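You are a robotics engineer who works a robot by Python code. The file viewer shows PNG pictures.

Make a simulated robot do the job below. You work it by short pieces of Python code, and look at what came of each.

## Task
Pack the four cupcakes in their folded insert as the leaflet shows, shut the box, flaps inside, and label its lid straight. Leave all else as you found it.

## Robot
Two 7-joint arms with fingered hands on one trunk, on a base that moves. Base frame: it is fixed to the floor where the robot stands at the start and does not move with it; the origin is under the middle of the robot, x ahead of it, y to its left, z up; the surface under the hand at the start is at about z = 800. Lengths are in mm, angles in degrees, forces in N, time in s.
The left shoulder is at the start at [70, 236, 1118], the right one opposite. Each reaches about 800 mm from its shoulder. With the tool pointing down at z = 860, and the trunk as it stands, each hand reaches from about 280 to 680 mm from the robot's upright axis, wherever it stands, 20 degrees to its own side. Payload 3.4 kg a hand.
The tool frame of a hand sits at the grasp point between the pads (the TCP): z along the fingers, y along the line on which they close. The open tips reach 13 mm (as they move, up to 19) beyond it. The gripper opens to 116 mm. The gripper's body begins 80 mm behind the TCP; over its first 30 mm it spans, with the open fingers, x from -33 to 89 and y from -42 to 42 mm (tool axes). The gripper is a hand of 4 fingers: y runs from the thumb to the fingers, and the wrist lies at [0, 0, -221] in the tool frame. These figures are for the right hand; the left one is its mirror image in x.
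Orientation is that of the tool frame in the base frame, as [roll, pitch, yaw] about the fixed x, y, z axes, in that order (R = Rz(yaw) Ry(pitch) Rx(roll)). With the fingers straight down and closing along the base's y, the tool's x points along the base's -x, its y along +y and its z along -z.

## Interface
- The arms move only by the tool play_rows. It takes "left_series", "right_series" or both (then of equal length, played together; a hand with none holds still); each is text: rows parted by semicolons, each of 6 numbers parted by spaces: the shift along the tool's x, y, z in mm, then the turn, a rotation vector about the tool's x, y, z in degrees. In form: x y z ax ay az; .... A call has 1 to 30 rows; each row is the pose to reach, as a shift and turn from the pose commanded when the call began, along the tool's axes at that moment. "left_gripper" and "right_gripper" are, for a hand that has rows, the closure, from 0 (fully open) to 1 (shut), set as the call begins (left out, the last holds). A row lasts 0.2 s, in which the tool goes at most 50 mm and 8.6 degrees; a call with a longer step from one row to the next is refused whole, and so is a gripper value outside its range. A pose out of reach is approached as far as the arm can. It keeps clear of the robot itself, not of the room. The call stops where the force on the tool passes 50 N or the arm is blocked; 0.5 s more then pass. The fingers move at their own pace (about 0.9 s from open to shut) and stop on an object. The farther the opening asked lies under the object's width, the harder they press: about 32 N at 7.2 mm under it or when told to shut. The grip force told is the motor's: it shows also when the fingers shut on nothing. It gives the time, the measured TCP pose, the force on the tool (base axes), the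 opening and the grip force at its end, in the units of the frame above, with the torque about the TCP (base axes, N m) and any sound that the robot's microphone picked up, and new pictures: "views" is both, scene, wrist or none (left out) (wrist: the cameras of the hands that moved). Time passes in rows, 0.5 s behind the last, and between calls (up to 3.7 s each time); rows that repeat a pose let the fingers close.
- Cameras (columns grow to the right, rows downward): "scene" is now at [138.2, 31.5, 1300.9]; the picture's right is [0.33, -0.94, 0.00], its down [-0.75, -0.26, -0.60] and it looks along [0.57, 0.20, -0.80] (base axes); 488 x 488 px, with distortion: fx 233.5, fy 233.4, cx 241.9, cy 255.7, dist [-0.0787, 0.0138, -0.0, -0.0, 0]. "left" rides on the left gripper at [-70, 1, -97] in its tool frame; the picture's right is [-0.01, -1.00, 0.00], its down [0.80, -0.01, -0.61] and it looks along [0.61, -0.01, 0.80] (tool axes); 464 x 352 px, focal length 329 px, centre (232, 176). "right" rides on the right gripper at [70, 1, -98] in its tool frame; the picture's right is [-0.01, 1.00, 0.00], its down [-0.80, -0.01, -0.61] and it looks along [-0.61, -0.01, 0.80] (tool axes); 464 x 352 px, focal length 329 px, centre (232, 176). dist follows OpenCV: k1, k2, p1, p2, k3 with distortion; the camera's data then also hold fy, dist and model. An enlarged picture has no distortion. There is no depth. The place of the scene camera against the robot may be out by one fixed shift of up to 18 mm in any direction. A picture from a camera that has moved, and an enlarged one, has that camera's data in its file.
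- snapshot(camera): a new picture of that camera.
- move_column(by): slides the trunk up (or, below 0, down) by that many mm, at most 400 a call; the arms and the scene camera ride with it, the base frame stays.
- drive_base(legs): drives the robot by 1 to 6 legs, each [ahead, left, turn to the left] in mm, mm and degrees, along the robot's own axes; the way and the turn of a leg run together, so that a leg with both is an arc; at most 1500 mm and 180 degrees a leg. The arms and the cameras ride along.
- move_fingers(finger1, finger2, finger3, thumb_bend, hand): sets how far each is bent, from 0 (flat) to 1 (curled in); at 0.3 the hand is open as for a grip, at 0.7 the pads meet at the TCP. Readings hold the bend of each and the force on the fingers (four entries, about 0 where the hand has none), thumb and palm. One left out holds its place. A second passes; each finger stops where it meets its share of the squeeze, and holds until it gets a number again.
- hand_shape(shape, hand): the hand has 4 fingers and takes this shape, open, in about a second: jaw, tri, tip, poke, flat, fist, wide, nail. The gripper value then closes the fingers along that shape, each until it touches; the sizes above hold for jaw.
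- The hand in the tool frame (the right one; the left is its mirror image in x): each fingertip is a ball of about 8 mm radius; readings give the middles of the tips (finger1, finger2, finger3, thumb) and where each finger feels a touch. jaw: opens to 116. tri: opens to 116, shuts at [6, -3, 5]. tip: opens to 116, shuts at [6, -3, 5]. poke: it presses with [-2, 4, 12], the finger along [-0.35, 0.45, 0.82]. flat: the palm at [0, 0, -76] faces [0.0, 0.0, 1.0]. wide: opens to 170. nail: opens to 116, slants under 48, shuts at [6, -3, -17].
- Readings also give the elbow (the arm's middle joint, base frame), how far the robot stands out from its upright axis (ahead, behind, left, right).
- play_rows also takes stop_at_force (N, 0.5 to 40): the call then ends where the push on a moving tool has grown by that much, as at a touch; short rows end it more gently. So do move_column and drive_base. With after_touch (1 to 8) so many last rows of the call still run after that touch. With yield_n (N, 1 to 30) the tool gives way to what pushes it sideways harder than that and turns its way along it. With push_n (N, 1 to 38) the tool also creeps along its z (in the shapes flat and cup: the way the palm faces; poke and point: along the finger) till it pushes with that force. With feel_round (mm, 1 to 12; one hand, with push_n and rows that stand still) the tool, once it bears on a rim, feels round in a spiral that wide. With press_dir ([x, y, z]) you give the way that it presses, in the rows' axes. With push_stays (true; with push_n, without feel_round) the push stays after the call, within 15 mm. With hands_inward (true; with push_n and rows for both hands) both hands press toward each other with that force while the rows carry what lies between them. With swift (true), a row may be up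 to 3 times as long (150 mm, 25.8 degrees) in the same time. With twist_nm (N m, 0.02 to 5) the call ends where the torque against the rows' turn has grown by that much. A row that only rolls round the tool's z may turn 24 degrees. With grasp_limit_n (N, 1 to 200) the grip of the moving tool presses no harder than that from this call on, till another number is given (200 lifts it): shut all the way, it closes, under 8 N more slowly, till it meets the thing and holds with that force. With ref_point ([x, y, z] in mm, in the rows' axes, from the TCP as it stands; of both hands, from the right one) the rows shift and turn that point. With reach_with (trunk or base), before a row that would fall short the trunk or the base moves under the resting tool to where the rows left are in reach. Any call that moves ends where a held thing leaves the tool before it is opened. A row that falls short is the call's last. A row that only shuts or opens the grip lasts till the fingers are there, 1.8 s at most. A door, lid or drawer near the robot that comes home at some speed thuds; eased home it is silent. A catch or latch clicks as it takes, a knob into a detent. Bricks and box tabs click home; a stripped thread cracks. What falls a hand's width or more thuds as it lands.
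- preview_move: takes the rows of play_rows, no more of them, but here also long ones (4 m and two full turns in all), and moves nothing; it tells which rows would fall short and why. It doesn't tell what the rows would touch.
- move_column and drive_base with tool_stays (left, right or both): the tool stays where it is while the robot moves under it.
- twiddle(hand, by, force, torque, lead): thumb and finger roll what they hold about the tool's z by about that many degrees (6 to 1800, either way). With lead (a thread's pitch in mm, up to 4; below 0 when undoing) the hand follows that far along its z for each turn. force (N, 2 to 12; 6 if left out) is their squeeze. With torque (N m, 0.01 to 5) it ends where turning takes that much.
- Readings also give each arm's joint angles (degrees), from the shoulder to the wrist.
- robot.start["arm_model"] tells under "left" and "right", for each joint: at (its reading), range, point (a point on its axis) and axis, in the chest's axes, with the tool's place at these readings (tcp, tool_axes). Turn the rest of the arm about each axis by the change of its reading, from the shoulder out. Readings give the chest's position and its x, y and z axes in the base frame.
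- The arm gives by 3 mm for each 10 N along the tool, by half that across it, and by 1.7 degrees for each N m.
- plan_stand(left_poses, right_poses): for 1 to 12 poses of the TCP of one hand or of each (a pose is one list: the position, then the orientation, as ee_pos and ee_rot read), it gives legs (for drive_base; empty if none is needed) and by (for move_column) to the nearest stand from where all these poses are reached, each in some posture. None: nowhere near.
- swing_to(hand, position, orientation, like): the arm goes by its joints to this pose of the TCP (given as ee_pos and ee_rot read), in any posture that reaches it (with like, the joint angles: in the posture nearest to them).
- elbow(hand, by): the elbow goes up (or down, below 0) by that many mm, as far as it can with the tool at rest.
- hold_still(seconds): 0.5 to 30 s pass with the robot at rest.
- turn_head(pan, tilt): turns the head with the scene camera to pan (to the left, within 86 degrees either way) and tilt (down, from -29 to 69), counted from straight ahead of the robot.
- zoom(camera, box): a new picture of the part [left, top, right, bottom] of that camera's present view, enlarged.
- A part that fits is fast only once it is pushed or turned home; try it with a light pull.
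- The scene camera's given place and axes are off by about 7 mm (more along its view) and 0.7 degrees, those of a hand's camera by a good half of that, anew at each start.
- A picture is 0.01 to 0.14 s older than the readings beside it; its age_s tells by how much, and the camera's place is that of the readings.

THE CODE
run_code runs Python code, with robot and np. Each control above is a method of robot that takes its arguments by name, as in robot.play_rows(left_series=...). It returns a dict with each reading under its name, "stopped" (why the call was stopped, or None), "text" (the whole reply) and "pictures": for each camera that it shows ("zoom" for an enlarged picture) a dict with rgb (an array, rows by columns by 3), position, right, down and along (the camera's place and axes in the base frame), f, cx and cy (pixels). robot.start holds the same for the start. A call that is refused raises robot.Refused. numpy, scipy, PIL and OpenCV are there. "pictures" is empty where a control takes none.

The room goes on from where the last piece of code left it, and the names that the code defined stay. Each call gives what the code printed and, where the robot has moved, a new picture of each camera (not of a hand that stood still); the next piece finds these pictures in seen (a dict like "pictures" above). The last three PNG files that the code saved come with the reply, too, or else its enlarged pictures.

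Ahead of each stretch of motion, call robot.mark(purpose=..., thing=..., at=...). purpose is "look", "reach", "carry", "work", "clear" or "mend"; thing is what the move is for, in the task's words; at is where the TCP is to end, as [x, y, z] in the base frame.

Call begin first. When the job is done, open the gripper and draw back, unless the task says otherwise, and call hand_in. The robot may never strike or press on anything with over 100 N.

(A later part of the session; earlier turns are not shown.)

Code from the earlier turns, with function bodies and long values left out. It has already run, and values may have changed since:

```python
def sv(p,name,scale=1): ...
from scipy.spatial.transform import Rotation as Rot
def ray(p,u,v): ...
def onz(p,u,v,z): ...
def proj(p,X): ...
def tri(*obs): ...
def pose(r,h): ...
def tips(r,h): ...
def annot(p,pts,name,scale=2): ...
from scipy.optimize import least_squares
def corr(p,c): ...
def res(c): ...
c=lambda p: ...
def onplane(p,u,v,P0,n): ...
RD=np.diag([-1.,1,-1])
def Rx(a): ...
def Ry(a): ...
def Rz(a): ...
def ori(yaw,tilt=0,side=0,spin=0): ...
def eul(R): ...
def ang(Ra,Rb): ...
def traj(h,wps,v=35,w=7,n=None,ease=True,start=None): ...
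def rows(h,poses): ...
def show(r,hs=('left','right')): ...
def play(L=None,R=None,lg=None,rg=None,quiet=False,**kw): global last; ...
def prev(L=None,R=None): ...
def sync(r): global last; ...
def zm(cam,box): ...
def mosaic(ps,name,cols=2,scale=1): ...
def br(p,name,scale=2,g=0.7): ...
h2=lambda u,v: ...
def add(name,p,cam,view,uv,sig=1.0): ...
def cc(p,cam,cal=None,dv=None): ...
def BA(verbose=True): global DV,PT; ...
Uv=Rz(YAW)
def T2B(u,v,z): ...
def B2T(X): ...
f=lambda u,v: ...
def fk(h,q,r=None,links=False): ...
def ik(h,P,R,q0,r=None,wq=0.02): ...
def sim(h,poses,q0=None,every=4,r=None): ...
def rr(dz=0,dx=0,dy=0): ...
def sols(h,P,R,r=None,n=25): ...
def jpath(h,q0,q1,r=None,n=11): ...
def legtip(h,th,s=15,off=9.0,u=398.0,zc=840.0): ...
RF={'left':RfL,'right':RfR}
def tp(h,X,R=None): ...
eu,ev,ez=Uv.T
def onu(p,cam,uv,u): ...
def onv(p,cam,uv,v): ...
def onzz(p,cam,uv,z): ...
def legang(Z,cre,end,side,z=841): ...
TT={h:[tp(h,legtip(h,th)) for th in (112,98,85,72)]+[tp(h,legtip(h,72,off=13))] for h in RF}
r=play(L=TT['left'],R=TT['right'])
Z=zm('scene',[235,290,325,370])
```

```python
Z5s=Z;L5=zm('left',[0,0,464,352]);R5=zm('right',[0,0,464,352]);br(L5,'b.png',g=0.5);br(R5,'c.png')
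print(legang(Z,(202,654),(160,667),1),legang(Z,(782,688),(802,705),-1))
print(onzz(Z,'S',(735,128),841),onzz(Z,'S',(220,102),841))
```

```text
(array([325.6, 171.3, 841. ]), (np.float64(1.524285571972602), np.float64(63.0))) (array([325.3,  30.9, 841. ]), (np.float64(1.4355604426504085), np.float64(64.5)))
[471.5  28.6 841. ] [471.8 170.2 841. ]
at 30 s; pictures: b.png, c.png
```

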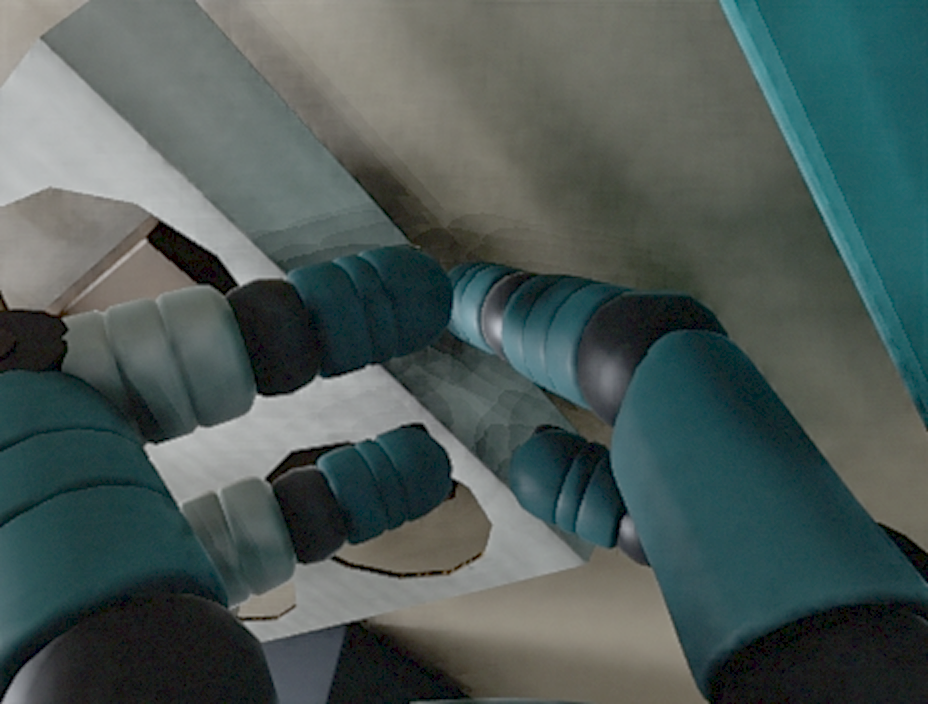

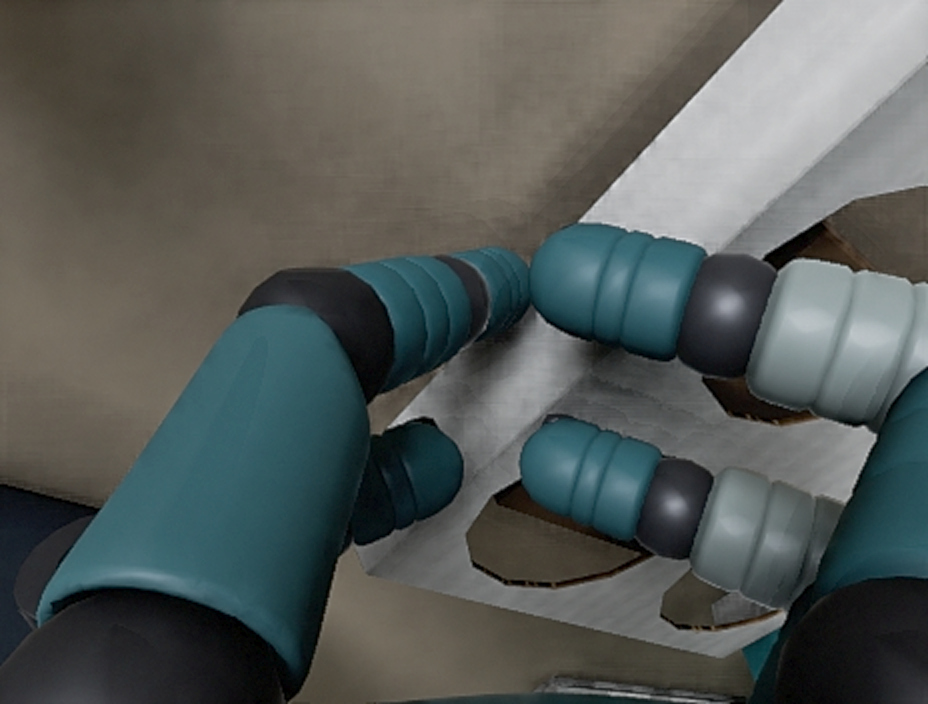

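```python
def insert_pts(x,half=69.55,dep=71.65,leg=22.):
    # x: u,v,z, rx,ry,rz (table frame), thL, thR ; returns dict of base-frame points
    Rr=Rot.from_rotvec(np.radians(x[3:6])).as_matrix();c0=np.array(x[:3]);o={}
    W=lambda p:Uv@(c0+Rr@np.array(p,float))
    for nu,su in(('N',-1),('F',1)):
        for nv,sv_,th in(('L',1,x[6]),('R',-1,x[7])):
            t=np.radians(th)
            o['c'+nu+nv]=W([su*dep,sv_*half,0]);o['e'+nu+nv]=W([su*dep,sv_*(half+leg*np.cos(t)),-leg*np.sin(t)])
            for a in range(0,360,30): o[f'h{nu}{nv}{a}']=W([su*34.8+27.7*np.cos(np.radians(a)),sv_*34.8+27.7*np.sin(np.radians(a)),0])
    return o
def fit_insert(pts,lines,x0,prior=None):
    def f(x):
        o=insert_pts(x);r=[]
        for q,n,uv in pts: r.extend(proj(q,o[n])-h2(*uv))
        for q,(n1,n2),uv in lines:
            P0,d=ray(q,*h2(*uv));nn=np.cross(o[n1]-P0,o[n2]-P0);nn/=np.linalg.norm(nn);r.append((nn@d)*q['f'])
        r.extend((x-x0)*(prior if prior is not None else 0.005));return np.array(r)
    s=least_squares(f,x0,loss='soft_l1');print('fit',s.x,'res',s.fun[:-8]);return s.x
qS,qL_,qR=cc(Z5s,'S'),cc(L5,'L'),cc(R5,'R')
xI=fit_insert([(qS,'cNL',(202,654)),(qS,'eNL',(160,667)),(qS,'cNR',(782,688)),(qS,'eNR',(802,705)),(qS,'cFR',(735,128)),(qS,'eFR',(750,152)),(qS,'hNL180',(346,621)),(qS,'hNR180',(636,637)),(qS,'hFL0',(346,140)),(qS,'hFR0',(604,153)),(qL_,'cNL',(40,38)),(qL_,'cFL',(584,563)),(qR,'cFR',(367,574)),(qR,'cFL',(722,656))],
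 [(qL_,('eNL','eFL'),(197,1)),(qL_,('eNL','eFL'),(400,228)),(qR,('eNR','eFR'),(781,1)),(qR,('eNR','eFR'),(582,220)),(qR,('cNR','cFR'),(926,60))],np.array([398,99.85,841,0,0,0,63,63.]))
```

```text
fit [397.  101.  844.8  -0.   -1.7  -0.   59.9  63.8] res [ 1.6 -0.5 -0.9 -0.6 -0.4 -0.9  0.1 -0.7 -2.3  0.3  0.1  2.6  1.   0.4 -1.   0.6  0.3  0.6 -0.   0.5  0.2 -0.8 -0.  -0.8 -0.9  1.4 -0.3  1.3 -0.3
 -1.1  0.5 -0.4 -0.1]
at 30 s; pictures: none, as the robot has not moved
```

```python
def Rf(h,tau): return Uv@Rx(tau)@Rz(38)@RD if h=='right' else Uv@Rx(-tau)@Rz(142)@RD
DU={'left':-2.0,'right':0.5};DZ={'left':-1.2,'right':0.}
def clamp(h,a,z,tau,u=398.): return tp(h,T2B(u+DU[h],169.4+a if h=='left' else 30.3-a,z+DZ[h]),Rf(h,tau))
TT={h:[tp(h,legtip(h,th)) for th in (85,100,112)]+[clamp(h,*k) for k in [(-1,823,10),(-1.5,833,12),(-2,845,15),(-4,854,19),(-7,858,23)]] for h in RF}
prev(L=TT['left']+[clamp('left',-14,858,30)],R=TT['right']+[clamp('right',-14,858,30)])
robot.mark(purpose='work',thing='fold both legs of the insert past square',at=list(np.round(TT['right'][-1][0])))
r=play(L=TT['left'],R=TT['right'],stop_at_force=10)
for h in('left','right'): print(h,r[h+'_fingertips'][3],[B2T(t) for t in tips(r,h)],B2T(r[h+'_contact_force']))
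Z=zm('scene',[235,290,325,370]);br(Z,'a.png')
L6=zm('left',[0,0,464,352]);R6=zm('right',[0,0,464,352]);br(L6,'b.png',g=0.5);br(R6,'c.png')
```

```text
every row is in reach
left fingertips at the last pose, as now bent (base frame): [[411.0, 41.0, 880.0], [433.0, 12.0, 892.0], [454.0, 23.0, 882.0], [427.0, 20.0, 857.0]]
right fingertips at the last pose, as now bent (base frame): [[367.0, -91.0, 880.0], [401.0, -82.0, 892.0], [411.0, -103.0, 882.0], [392.0, -84.0, 857.0]]
t 33.0 stopped: None
  left pos [430.9, 27.6, 861.7] rot [161.6, -13.7, -54.9] F [1.9, 3.0, -0.3] M [0.02, 0.01, -0.01] gap 0.0 grip 0.0 ff [1.2, 0.0, 0.0, 0.0, 2.6, 0.0] 
    q [53.6, 13.1, -91.2, 92.0, 65.6, -62.4, -68.8] elbow [392.3, 400.8, 1123.0]
  right pos [390.9, -92.6, 862.8] rot [161.6, 13.9, -163.1] F [-1.1, -3.7, -0.9] M [-0.02, 0.05, 0.04] gap 0.0 grip 0.1 ff [0.7, 0.0, 0.8, 0.0, 2.8, 0.0] 
    q [36.2, 84.0, -85.0, 130.1, 59.0, -36.8, -57.9] elbow [206.7, -372.6, 1240.7]
  * left_touch [[-13.6, 8.3, -12.5], None, None, [2.5, 2.8, 3.5]]
  * right_touch [[14.1, 10.8, -13.3], None, [-14.7, -11.3, -12.7], [-1.7, 5.2, 3.3]]
  * left joints allow a turn about the tool's z of [110.0, -270.0]
  * right joints allow a turn about the tool's z of [230.0, -110.0]
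left [-0.2, -0.6, 5.8] [array([376.7, 174.9, 880.4]), array([406.1, 152.4, 889.6]), array([421.4, 170.9, 882.3]), array([399.5, 162.6, 856.1])] [ 0.8  3.5 -0.3]
right [0.9, 0.3, 5.6] [array([377.5,  26.7, 882.6]), array([407.8,  49. , 890.2]), array([423.2,  31.1, 882.7]), array([399.1,  39.5, 857.5])] [ 0.1 -3.9 -0.9]
at 33 s; pictures: scene, right, left, a.png, b.png, c.png
```

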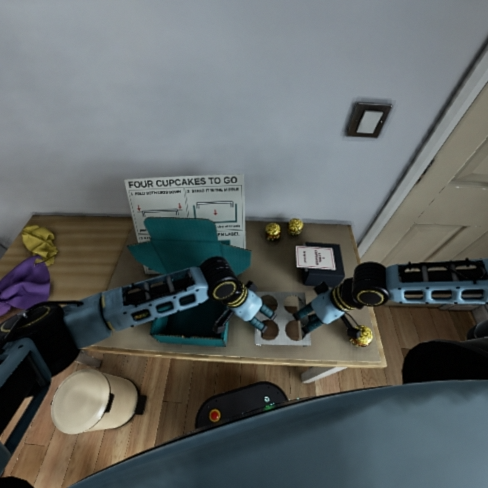

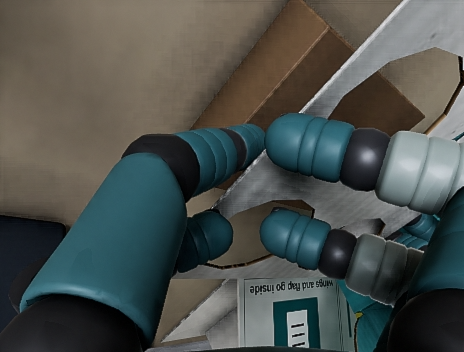

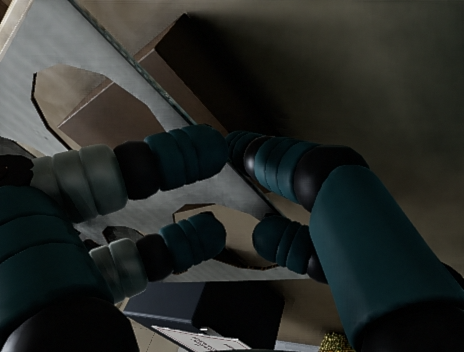

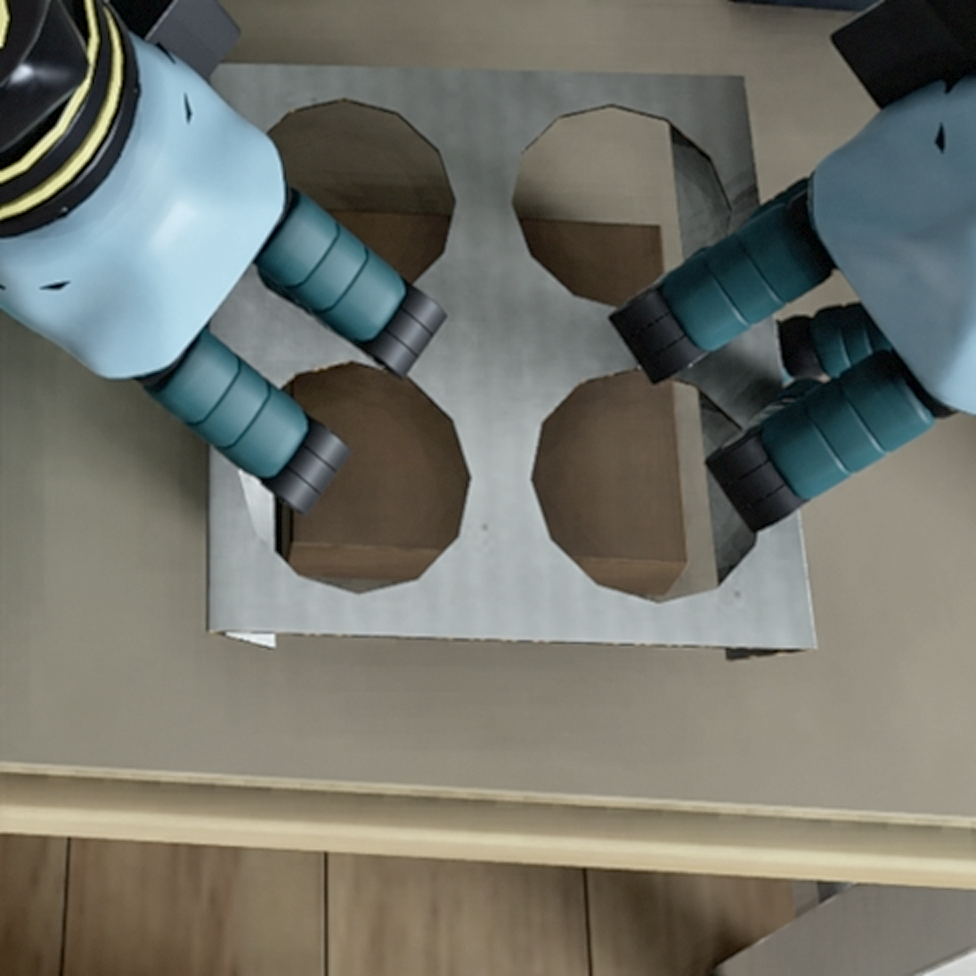

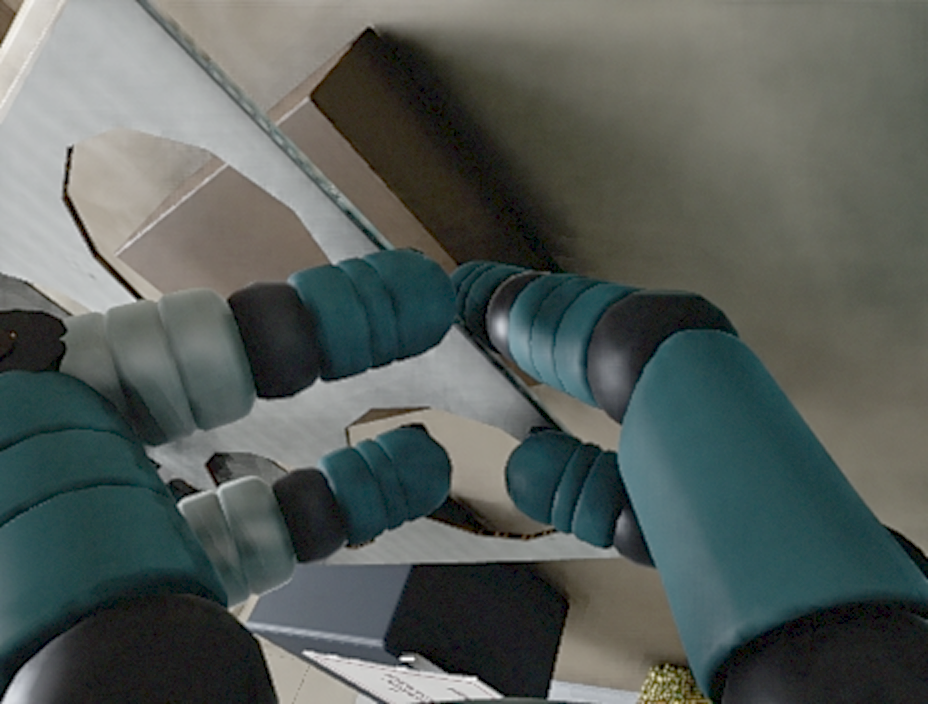

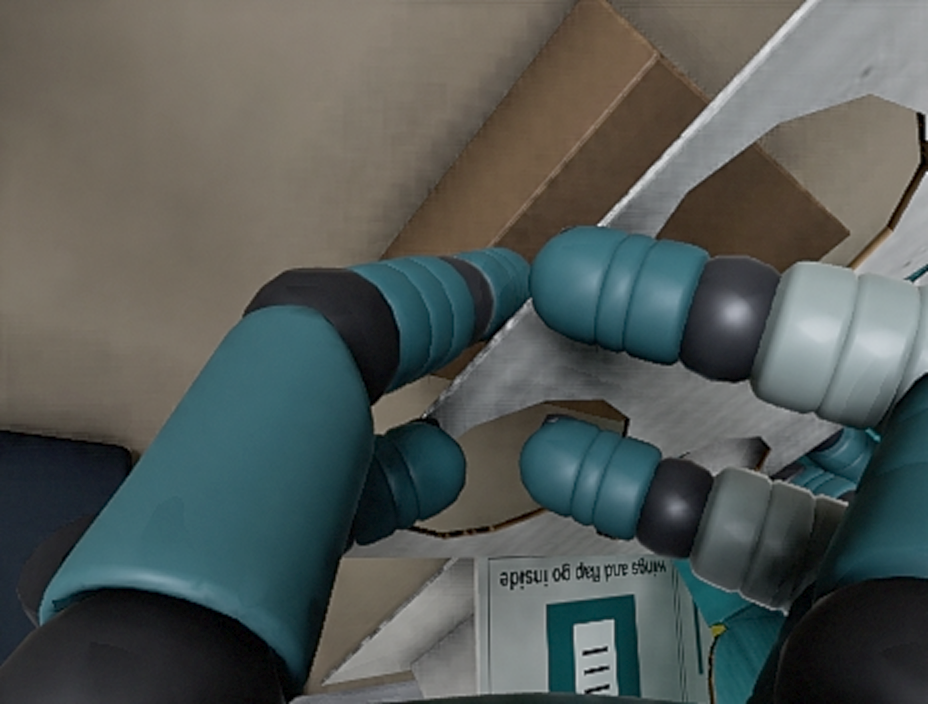

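```python
qS,qL_,qR=cc(Z,'S'),cc(L6,'L'),cc(R6,'R')
xI=fit_insert([(qS,'cNL',(208,630)),(qS,'eNL',(275,647)),(qS,'cNR',(817,648)),(qS,'eNR',(727,659)),(qS,'cFR',(743,76)),(qS,'hNL180',(359,593)),(qS,'hNR180',(659,602)),(qS,'hFL0',(345,99)),(qS,'hFR0',(610,104)),(qS,'hNL270',(471,478)),(qS,'hNR90',(531,478)),(qR,'hNR210',(870,94)),(qR,'hNR240',(776,126)),(qR,'hNR180',(925,115)),(qL_,'hNL180',(70,146)),(qL_,'hNL210',(63,194))],
 [(qS,('eNR','eFR'),(718,586)),(qS,('eNR','eFR'),(669,120)),(qS,('eNL','eFL'),(275,500))],np.array([398,99.85,874,0,0,0,135,135.]))
```

```text
fit [396.3 102.5 875.4   0.1  -1.3   1.3 136.7 141.1] res [ 1.4  0.7  0.3  0.2 -1.9  1.8 -0.6  1.2 -0.   0.4  0.2  1.2 -0.3  1.6  0.3 -0.5  1.5  0.8  0.4  0.5  0.1  1.5 -0.8  3.3  0.1  2.4 -0.6  2.7 -0.2
 -0.4  0.2  1.4 -0.  -0.3  0.3]
at 33 s; pictures: none, as the robot has not moved
```

```python
TT={'left':[clamp('left',*k) for k in [(-9.5,859,26),(-11.5,860,28.5),(-12.5,860,29.5)]],'right':[clamp('right',*k) for k in [(-8,859,25.5),(-9,860,27.5),(-9.5,860,28.5)]]}
r=play(L=TT['left'],R=TT['right'],stop_at_force=8)
for h in('left','right'): print(h,r[h+'_fingertips'][3],[B2T(t) for t in tips(r,h)],B2T(r[h+'_contact_force']))
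Z=zm('scene',[235,290,325,370]);br(Z,'a.png')
```

```text
t 34.5 stopped: None
  left pos [431.1, 24.9, 863.8] rot [156.2, -17.6, -53.3] F [2.5, 7.5, -0.2] M [-0.01, -0.02, -0.02] gap 0.0 grip 0.1 ff [2.1, 0.0, 1.5, 0.1, 4.9, 0.1] 
    q [51.2, 16.1, -89.0, 92.5, 69.1, -57.4, -74.4] elbow [382.5, 416.5, 1119.8]
  right pos [389.9, -92.3, 863.5] rot [157.1, 17.2, -164.2] F [-2.6, -7.2, -0.6] M [-0.02, -0.04, 0.08] gap 0.0 grip 0.0 ff [2.1, 0.1, 1.5, 0.0, 5.5, 0.0] 
    q [35.0, 86.3, -86.0, 128.7, 65.6, -28.5, -66.1] elbow [200.0, -373.4, 1249.2]
  * left_touch [[-14.7, 9.6, -12.5], None, [13.9, -12.5, -14.3], [1.4, 3.1, 4.6]]
  * right_touch [[13.7, 9.0, -13.0], None, [-14.1, -10.7, -13.6], [-2.3, 4.5, 4.8]]
  * left joints allow a turn about the tool's z of [100.0, -270.0]
  * right joints allow a turn about the tool's z of [240.0, -100.0]
left [-1.1, -0.9, 6.7] [array([377.6, 175. , 881.6]), array([407.1, 153.1, 892.8]), array([422.4, 170.8, 883.6]), array([400. , 159.7, 857.3])] [-0.   7.9 -0.2]
right [1.5, -0.8, 6.6] [array([376.1,  25. , 881. ]), array([406.6,  46.3, 891.9]), array([421.8,  29.8, 882.4]), array([398.2,  39.3, 857. ])] [-0.2 -7.7 -0.6]
at 34 s; pictures: scene, right, left, a.png
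```

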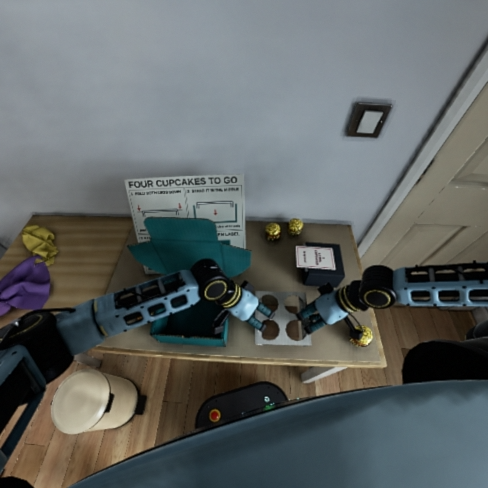

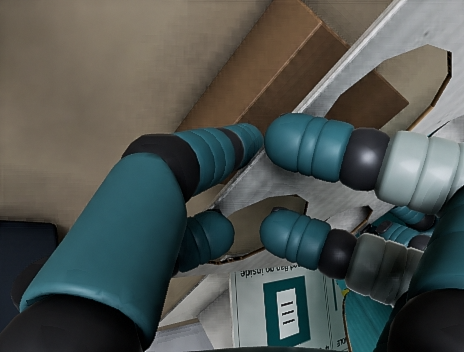

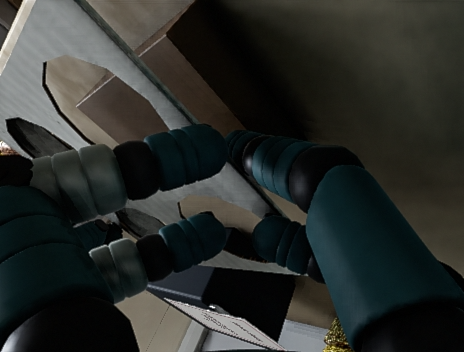

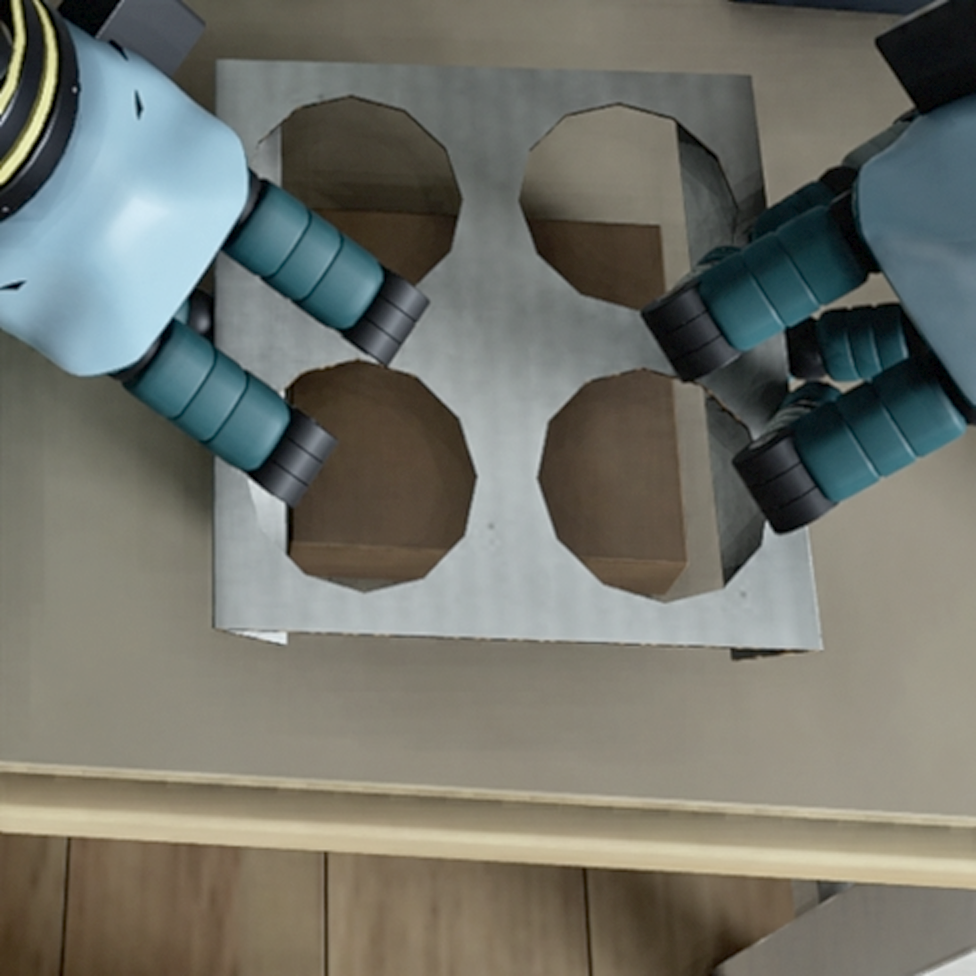

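```python
TT={'left':[clamp('left',*k) for k in [(-12.5,870,30.5),(-13,880,33),(-13.7,887,36),(-14.4,890,39),(-15,891,42)]],'right':[clamp('right',*k) for k in [(-9.5,870,29.5),(-10,880,32),(-10.7,887,35),(-11.4,890,38),(-12,891,41)]]}
prev(L=TT['left'],R=TT['right'])
r=play(L=TT['left'],R=TT['right'],stop_at_force=8)
for h in('left','right'): print(h,r[h+'_fingertips'][3],[B2T(t) for t in tips(r,h)],B2T(r[h+'_contact_force']))
Z=zm('scene',[235,285,325,375]);br(Z,'a.png')
```

```text
every row is in reach
left fingertips at the last pose, as now bent (base frame): [[413.0, 45.0, 910.0], [435.0, 18.0, 926.0], [454.0, 27.0, 912.0], [427.0, 19.0, 889.0]]
right fingertips at the last pose, as now bent (base frame): [[365.0, -97.0, 909.0], [399.0, -90.0, 925.0], [408.0, -108.0, 912.0], [392.0, -87.0, 890.0]]
t 36.7 stopped: None
  left pos [430.3, 24.5, 894.4] rot [144.9, -24.2, -49.5] F [3.0, 10.5, 0.1] M [0.04, -0.03, -0.1] gap 0.0 grip 0.1 ff [3.8, 0.0, 5.2, 0.0, 11.0, 0.1] 
    q [47.7, 22.2, -83.2, 95.7, 79.8, -52.2, -85.7] elbow [370.5, 447.0, 1111.0]
  right pos [390.0, -92.8, 895.4] rot [145.7, 23.6, -168.0] F [-2.7, -12.0, -0.5] M [-0.09, 0.04, 0.03] gap 0.0 grip 0.1 ff [4.9, 0.0, 4.2, 0.0, 10.3, 0.1] 
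    q [34.4, 93.1, -86.9, 127.7, 108.3, -18.0, -109.2] elbow [181.5, -377.5, 1272.5]
  * left_touch [[-14.2, 15.4, -14.4], None, [13.8, -8.5, -14.2], [1.8, 3.6, 4.9]]
  * right_touch [[13.4, 13.1, -14.4], None, [-14.3, -9.1, -13.2], [-2.1, 2.9, 5.3]]
  * left joints allow a turn about the tool's z of [80.0, -280.0]
  * right joints allow a turn about the tool's z of [280.0, -60.0]
left [-0.3, -0.2, 5.8] [array([376.7, 176.4, 909.6]), array([406.6, 158.9, 924.6]), array([421.6, 173.5, 913.1]), array([399.6, 157.6, 889.8])] [-0.5 10.9  0.1]
right [1.9, -0.7, 5.7] [array([376.5,  20.9, 909.9]), array([407. ,  39.6, 925. ]), array([422.2,  25.6, 912. ]), array([398.1,  39.6, 890. ])] [  1.3 -12.2  -0.5]
at 37 s; pictures: scene, right, left, a.png
```

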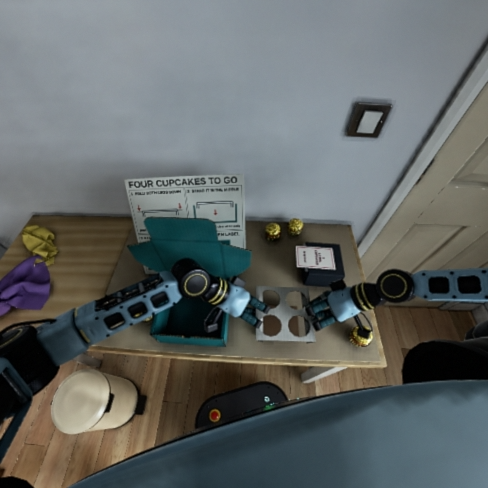

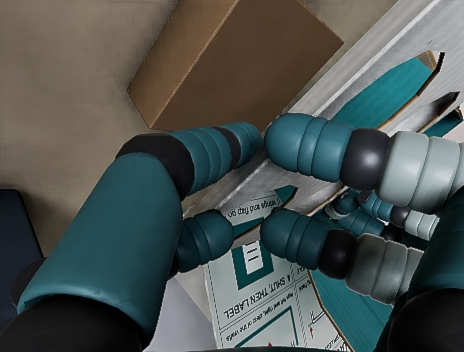

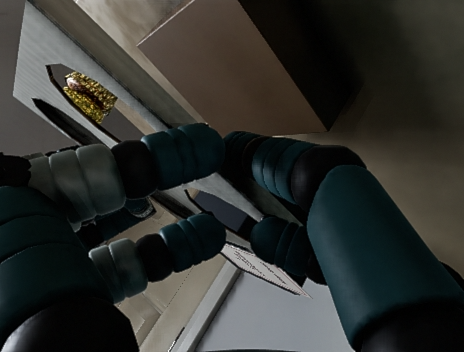

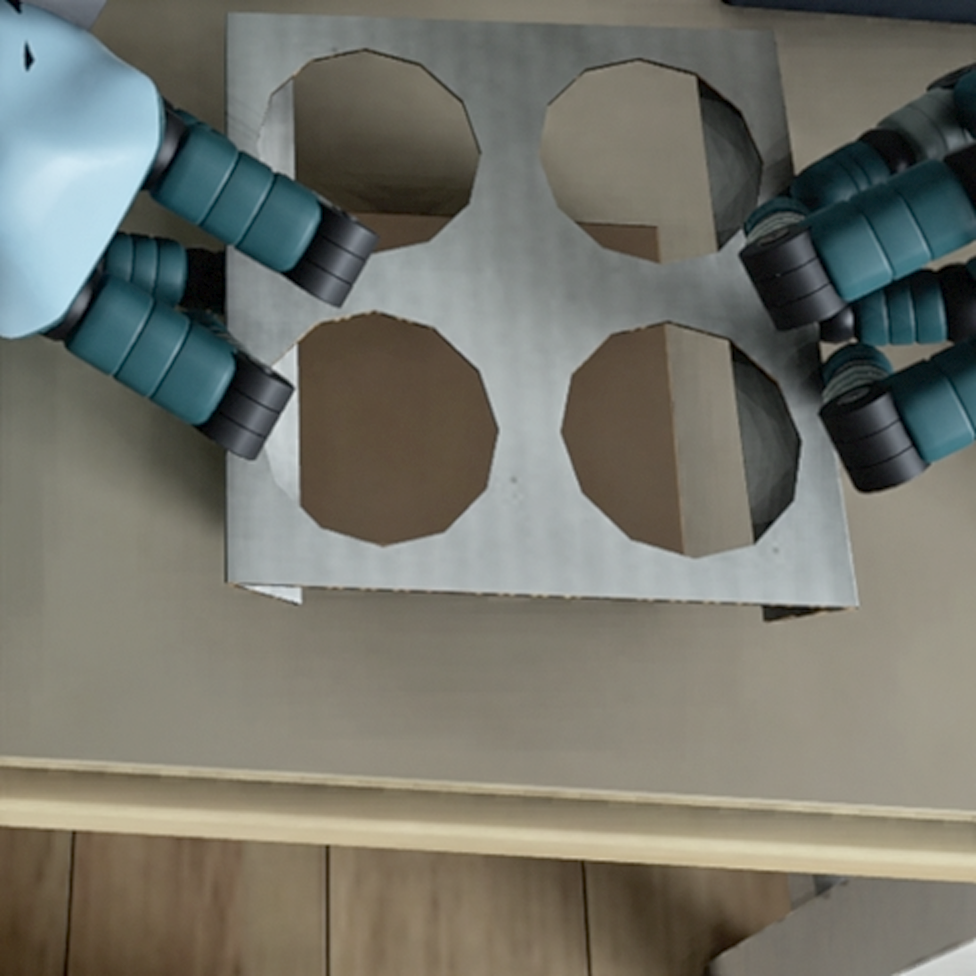

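```python
seq=[(-11.5,890,38),(-10,884,33),(-8.5,873,28),(-6.5,860,22),(-4,847,16),(-2,835,12),(-0.5,827,10),(1,823.5,10),(6,823.5,10),(12,823.5,10),(18,824,10),(22,826,10)]
TT={h:[clamp(h,a+(-1.0 if h=='left' else 1.0)*(1 if i<6 else .5),z,t) for i,(a,z,t) in enumerate(seq)] for h in RF}
robot.mark(purpose='carry',thing='insert back onto its block',at=list(np.round(TT['right'][7][0])))
r=play(L=TT['left'][:8],R=TT['right'][:8])
for h in('left','right'): print(h,[B2T(t) for t in tips(r,h)],B2T(r[h+'_contact_force']))
robot.mark(purpose='clear',thing='insert',at=list(np.round(TT['right'][-1][0])))
r=play(L=TT['left'][8:],R=TT['right'][8:])
for h in('left','right'): print(h,[B2T(t) for t in tips(r,h)],B2T(r[h+'_contact_force']))
Z=zm('scene',[235,290,325,370]);br(Z,'a.png')
L6=zm('left',[0,0,464,352]);R6=zm('right',[0,0,464,352]);br(L6,'b.png',g=0.5);br(R6,'c.png')
```

```text
t 39.1 stopped: None
  left pos [432.8, 33.5, 829.4] rot [172.0, -6.2, -56.5] F [0.9, 3.0, 0.6] M [-0.01, 0.07, -0.04] gap 0.0 grip 0.1 ff [2.2, 0.1, 0.1, 0.1, 1.4, 0.0] 
    q [54.4, 4.7, -96.2, 84.1, 59.2, -69.5, -63.2] elbow [393.1, 363.9, 1124.6]
  right pos [386.6, -99.7, 828.3] rot [171.9, 6.2, -160.8] F [-2.1, -3.4, -0.1] M [0.03, 0.06, 0.06] gap 0.0 grip 0.1 ff [3.1, 0.1, 0.2, 0.0, 1.9, 0.0] 
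    q [34.6, 73.8, -84.0, 126.0, 48.6, -53.0, -48.6] elbow [233.6, -358.1, 1204.7]
  * left_touch [[-14.1, 13.1, -12.3], None, None, [1.6, 4.7, 3.0]]
  * right_touch [[13.7, 15.7, -12.4], None, None, [-2.5, 8.7, 1.5]]
  * left joints allow a turn about the tool's z of [110.0, -250.0]
  * right joints allow a turn about the tool's z of [290.0, -130.0]
left [array([375. , 174.3, 849.5]), array([406. , 152.8, 854. ]), array([421.5, 173.3, 848.9]), array([397. , 169.4, 824.9])] [-0.1  3.1  0.6]
right [array([374.3,  26.1, 846.9]), array([405.9,  46.7, 852.5]), array([421.4,  27. , 848. ]), array([394. ,  33.4, 824.8])] [-0.9 -3.9 -0.1]
t 40.6 stopped: None
  left pos [440.2, 52.5, 832.4] rot [172.1, -6.2, -56.4] F [-0.5, -0.2, -0.6] M [0.0, 0.02, 0.02] gap 0.0 grip 0.0 ff [0.0, 0.1, 0.0, 0.1, 0.0, 0.0] 
    q [56.3, 8.3, -97.0, 87.2, 60.7, -68.8, -63.4] elbow [401.3, 380.0, 1128.9]
  right pos [381.2, -119.5, 831.5] rot [171.9, 6.3, -160.9] F [-0.9, 0.0, 0.5] M [0.0, 0.06, 0.01] gap 0.0 grip 0.0 ff [0.0, 0.0, 0.0, 0.0, 0.1, 0.1] 
    q [34.1, 78.1, -84.0, 126.9, 50.1, -50.4, -51.1] elbow [220.7, -363.5, 1216.1]
  * left joints allow a turn about the tool's z of [110.0, -270.0]
  * right joints allow a turn about the tool's z of [230.0, -120.0]
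left [array([376.9, 195.5, 852.8]), array([406.9, 173.1, 857. ]), array([423.1, 193.3, 853. ]), array([398.6, 189.4, 827.1])] [-0.4 -0.3 -0.6]
right [array([377. ,   4.1, 851.8]), array([407.1,  26.2, 855.7]), array([422.6,   6.4, 851.2]), array([398.9,  10.4, 826. ])] [-0.9 -0.3  0.5]
at 41 s; pictures: scene, right, left, a.png, b.png, c.png
```

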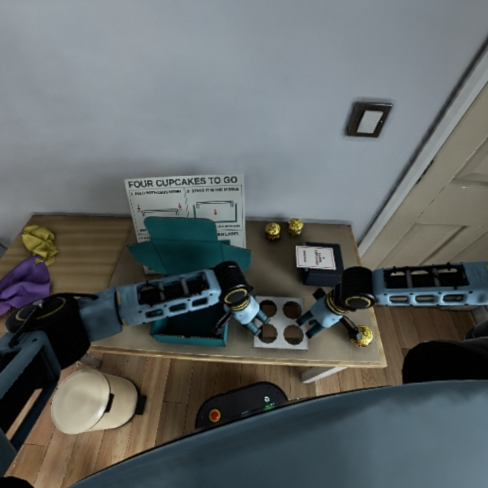

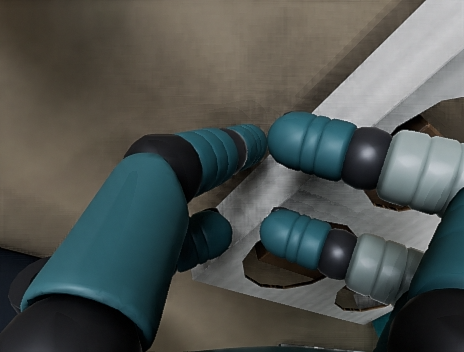

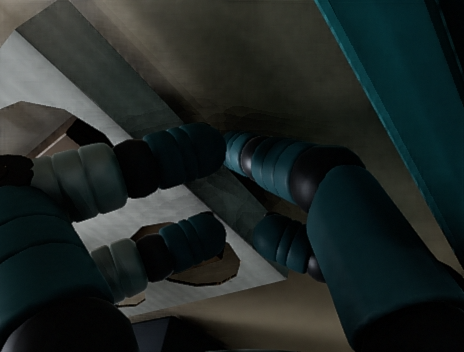

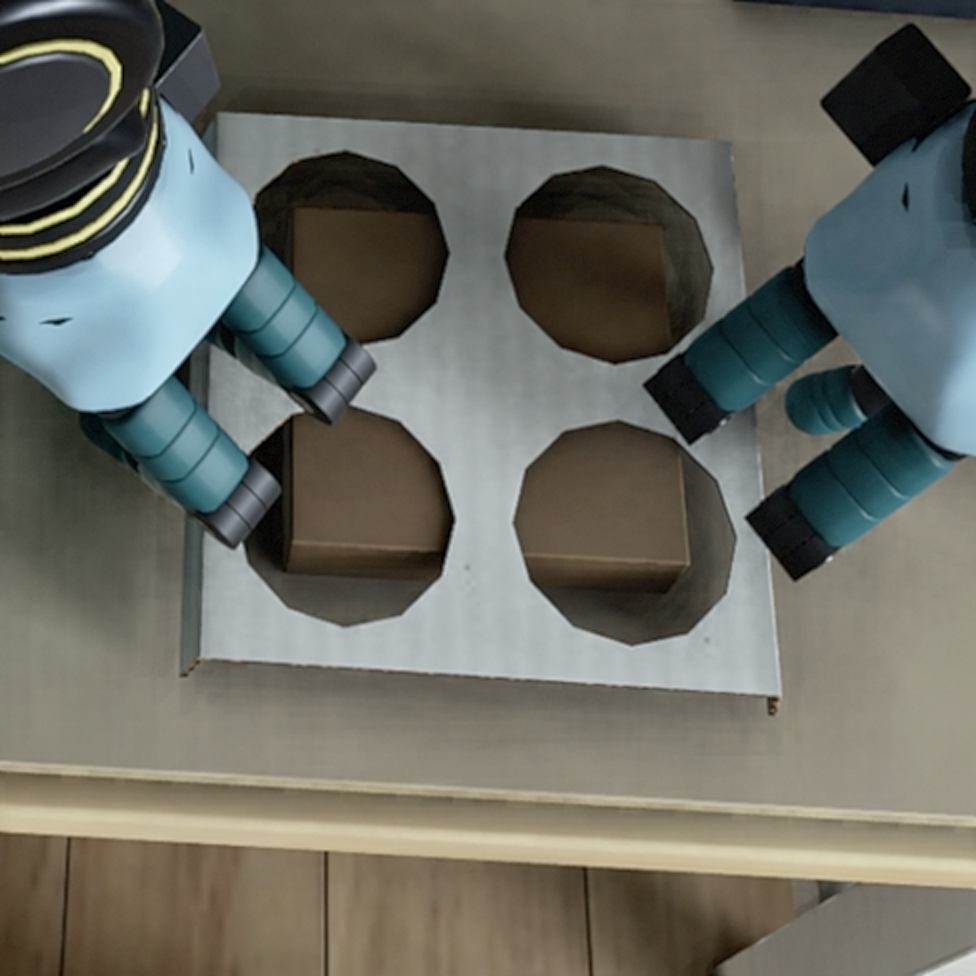

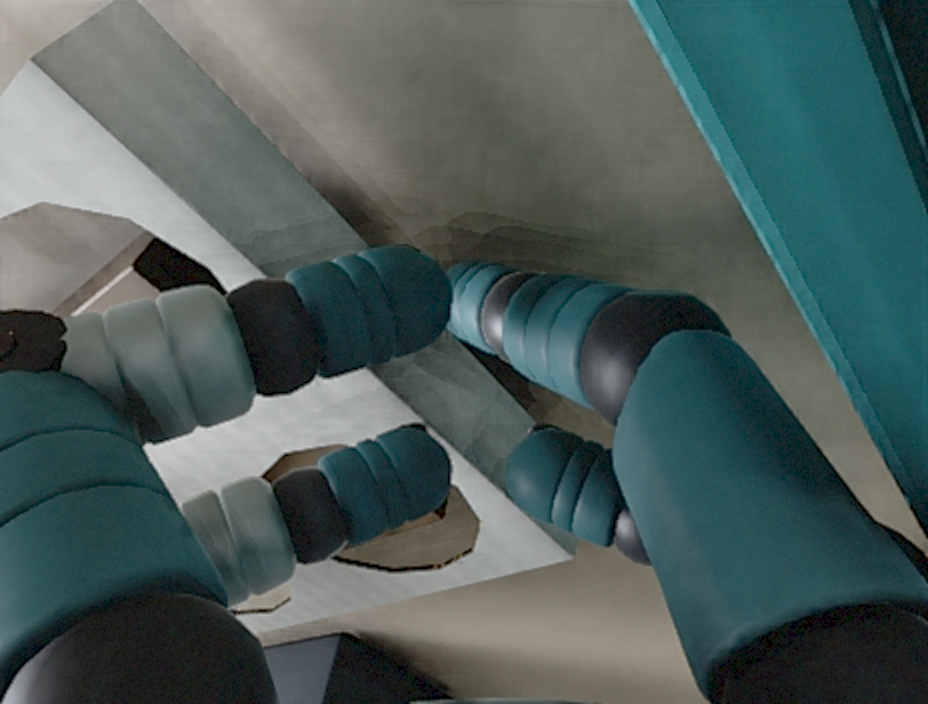

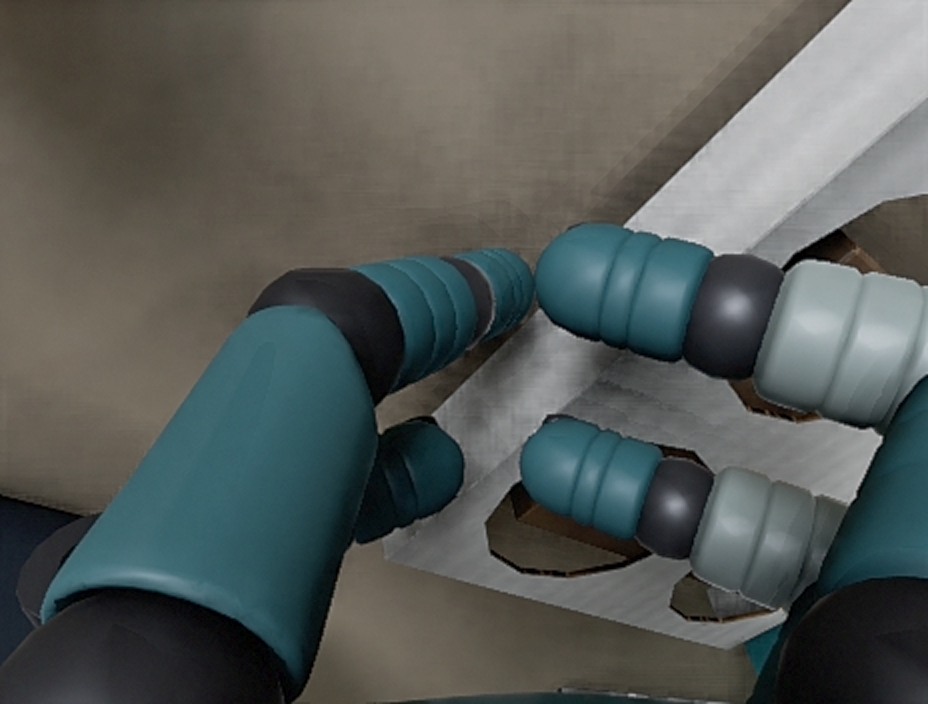

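```python
qS,qL_,qR=cc(Z,'S'),cc(L6,'L'),cc(R6,'R')
xI=fit_insert([(qS,'cNL',(200,658)),(qS,'eNL',(181,676)),(qS,'cNR',(781,696)),(qS,'eNR',(776,715)),(qS,'cFR',(732,142)),(qS,'cFL',(217,113)),(qS,'hNL180',(344,627)),(qS,'hNR180',(633,646)),(qS,'hFL0',(346,151)),(qS,'hFR0',(603,166)),(qL_,'cNL',(32,59)),(qL_,'cFL',(572,558)),(qR,'cFR',(386,559)),(qR,'cFL',(728,649))],
 [(qL_,('eNL','eFL'),(140,1)),(qL_,('eNL','eFL'),(360,243)),(qR,('eNR','eFR'),(849,1)),(qR,('eNR','eFR'),(623,225)),(qR,('cNR','cFR'),(926,97))],np.array([398,99.85,841,0,0,0,80,80.]))
print(legang(Z,(200,658),(181,676),1),legang(Z,(781,696),(776,715),-1))
Zb=zm('scene',[120,215,260,355]);br(Zb,'a.png',g=.55)
Zc=zm('scene',[250,205,330,285]);Zd=zm('scene',[325,300,405,380]);mosaic([Zc,Zd],'b.png')
```

```text
fit [395.9 101.  840.    0.1  -0.3  -0.6  79.7  77.7] res [ 0.9 -1.1  1.  -0.9 -1.8 -0.3  0.2  0.1 -1.1  0.1  2.4 -0.6  0.4 -0.2 -1.3 -0.   0.8 -0.3  0.4 -0.1 -1.2 -5.4 -0.2 -0.8  0.1  0.4 -0.4  0.2 -0.2
  2.   0.2  0.  -0.3]
(array([324.2, 171.8, 841. ]), (np.float64(0.5534774632637447), np.float64(79.5))) (array([323.1,  31.8, 841. ]), (np.float64(0.49274331547506495), np.float64(80.0)))
at 41 s; pictures: a.png, b.png
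```

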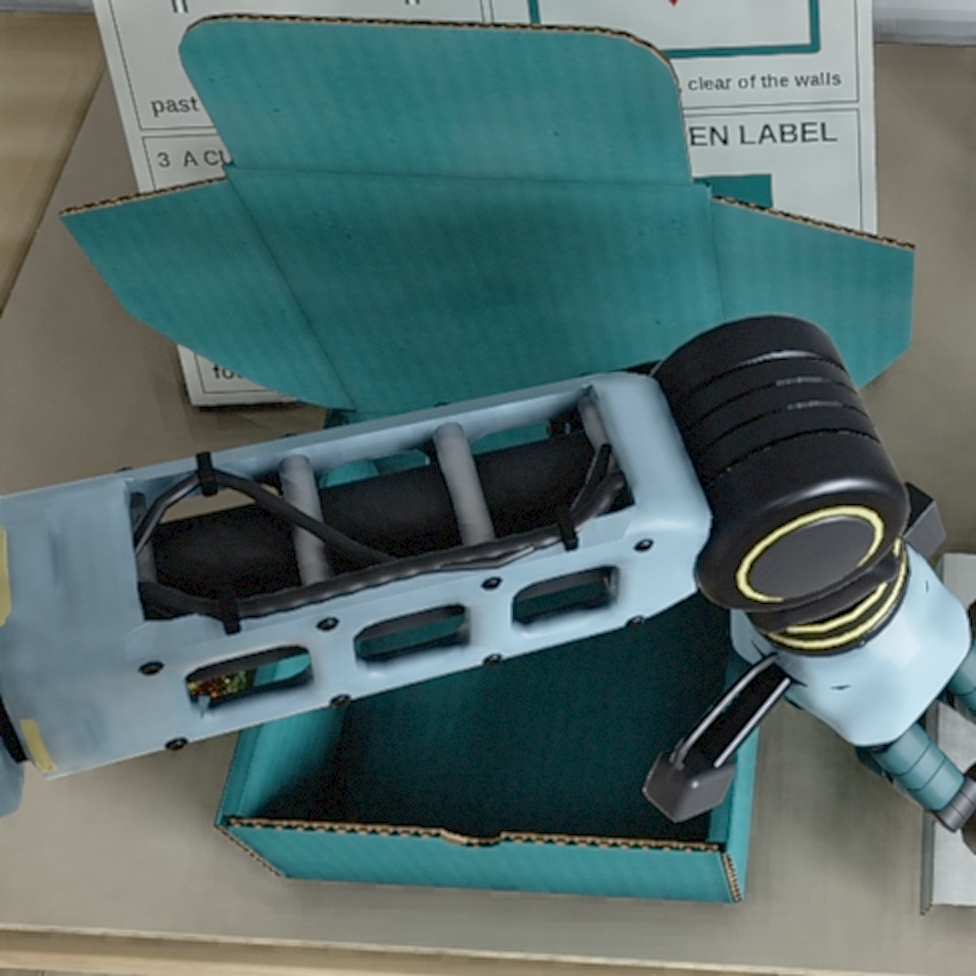

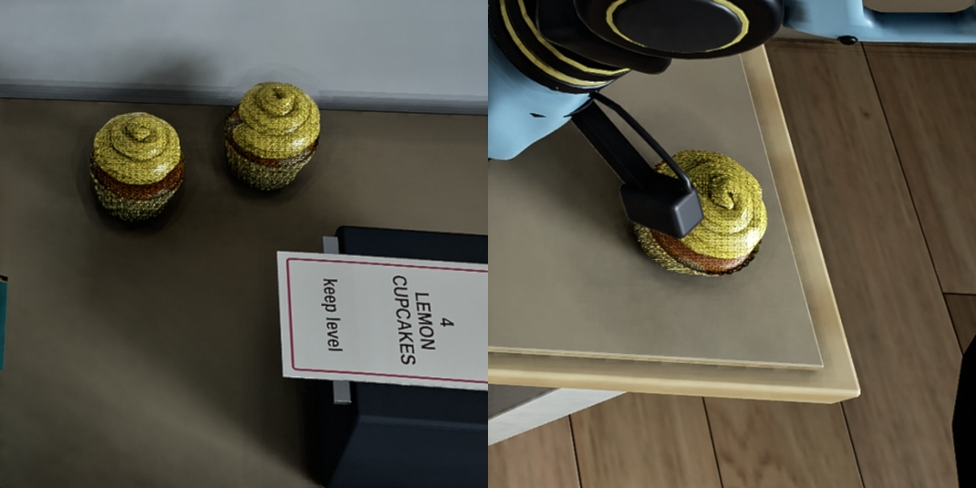

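```python
def oriT(yaw,tilt=0,side=0): return Uv@Ry(-tilt)@Rx(side)@Rz(yaw)@RD   # tilt/side about the table's axes, yaw about the tool
TL_=traj('left',[(T2B(396,194,880),Rf('left',8)),(T2B(392,250,945),oriT(135)),(T2B(385,400,960),oriT(118)),(T2B(385,540,950),oriT(100))],v=38)
TR_=traj('right',[(T2B(398,12,870),Rf('right',8)),(T2B(397,50,890),oriT(41,0,4)),(T2B(395.7,101,885),oriT(44.5))],n=len(TL_))
prev(L=TL_,R=TR_);q=sim('left',TL_)
```

```text
every row is in reach
left fingertips at the last pose, as now bent (base frame): [[530.0, 409.0, 971.0], [524.0, 372.0, 971.0], [550.0, 367.0, 971.0], [539.0, 389.0, 944.0]]
right fingertips at the last pose, as now bent (base frame): [[384.0, -26.0, 906.0], [419.0, -10.0, 906.0], [430.0, -33.0, 906.0], [406.0, -29.0, 879.0]]
0 [437.7  53.9 851.9] [ 58.    9.  -96.1  90.1  61.7 -71.5 -61.9] err 0.0 elbow [ 402.8  381.1 1138.1] wrist [ 449.    87.5 1070.5]
4 [451.1 109.6 944.6] [ 69.4  15.8 -92.3 104.9  68.9 -87.3 -63.5] err 0.0 elbow [ 424.8  413.1 1189.9] wrist [ 451.3  110.4 1166.1]
8 [495.  262.2 960. ] [ 73.5  45.  -91.6 115.9  73.8 -83.2 -99.6] err 0.0 elbow [ 376.3  539.6 1225.4] wrist [ 495.   262.3 1181.5]
12 [531.1 369.4 952.8] [  74.3   59.5  -91.8  110.5   77.   -78.4 -133.6] err 0.0 elbow [ 329.   587.5 1241.5] wrist [ 531.   369.4 1174.3]
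13 [537.8 388.1 950. ] [  74.2   61.1  -91.9  108.5   77.7  -77.5 -139.8] err 0.0 elbow [ 322.8  592.1 1243. ] wrist [ 537.8  388.1 1171.5]
at 41 s; pictures: scene
```

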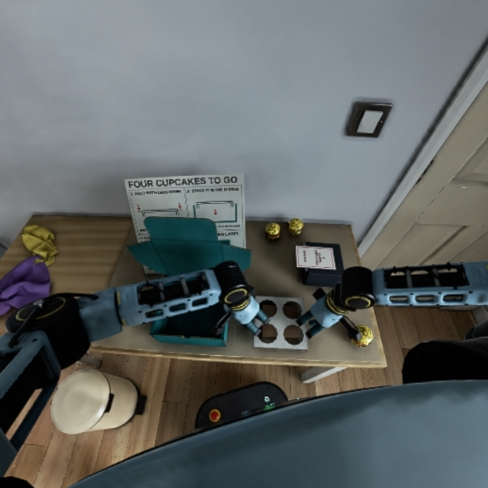

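```python
robot.mark(purpose='reach',thing='insert (left hand waits over the left cupcake)',at=list(np.round(TR_[-1][0])))
r=play(L=TL_,R=TR_)
r=robot.hand_shape(shape='nail',hand='right');last=r
print(r['right_fingertips'],r['right_finger_gap'],r['right_bend'])
R7=zm('right',[0,0,464,352]);br(R7,'c.png');L7=zm('left',[0,0,464,352]);br(L7,'b.png',g=.55)
Z=zm('scene',[235,270,335,370]);br(Z,'a.png')
```

```text
t 44.9 stopped: None
  left pos [539.4, 388.5, 948.3] rot [-179.8, -0.1, -98.9] F [-0.2, 0.2, 0.0] M [0.01, 0.01, -0.03] gap 0.0 grip 0.1 ff [0.0, 0.0, 0.1, 0.1, 0.0, 0.0] 
    q [71.7, 60.9, -89.4, 108.6, 76.4, -78.2, -139.8] elbow [322.5, 591.9, 1237.7]
  right pos [407.1, -30.4, 884.4] rot [179.8, 0.0, -154.5] F [1.2, 0.2, -0.5] M [0.01, 0.03, 0.03] gap 0.0 grip 0.1 ff [0.1, 0.1, 0.0, 0.1, 0.0, 0.1] 
    q [44.4, 55.3, -82.1, 128.3, 51.3, -82.4, -42.0] elbow [297.9, -311.6, 1161.4]
  * left joints allow a turn about the tool's z of [30.0, -310.0]
  * right joints allow a turn about the tool's z of [280.0, -140.0]
[[19.2, 62.6, 6.1], [-18.9, 62.2, 6.0], [-20.3, -62.0, 5.5], [18.0, -63.6, 4.8]] 113.1 [0.33, 0.33, 0.33, 0.3]
at 46 s; pictures: scene, right, left, c.png, b.png, a.png
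```

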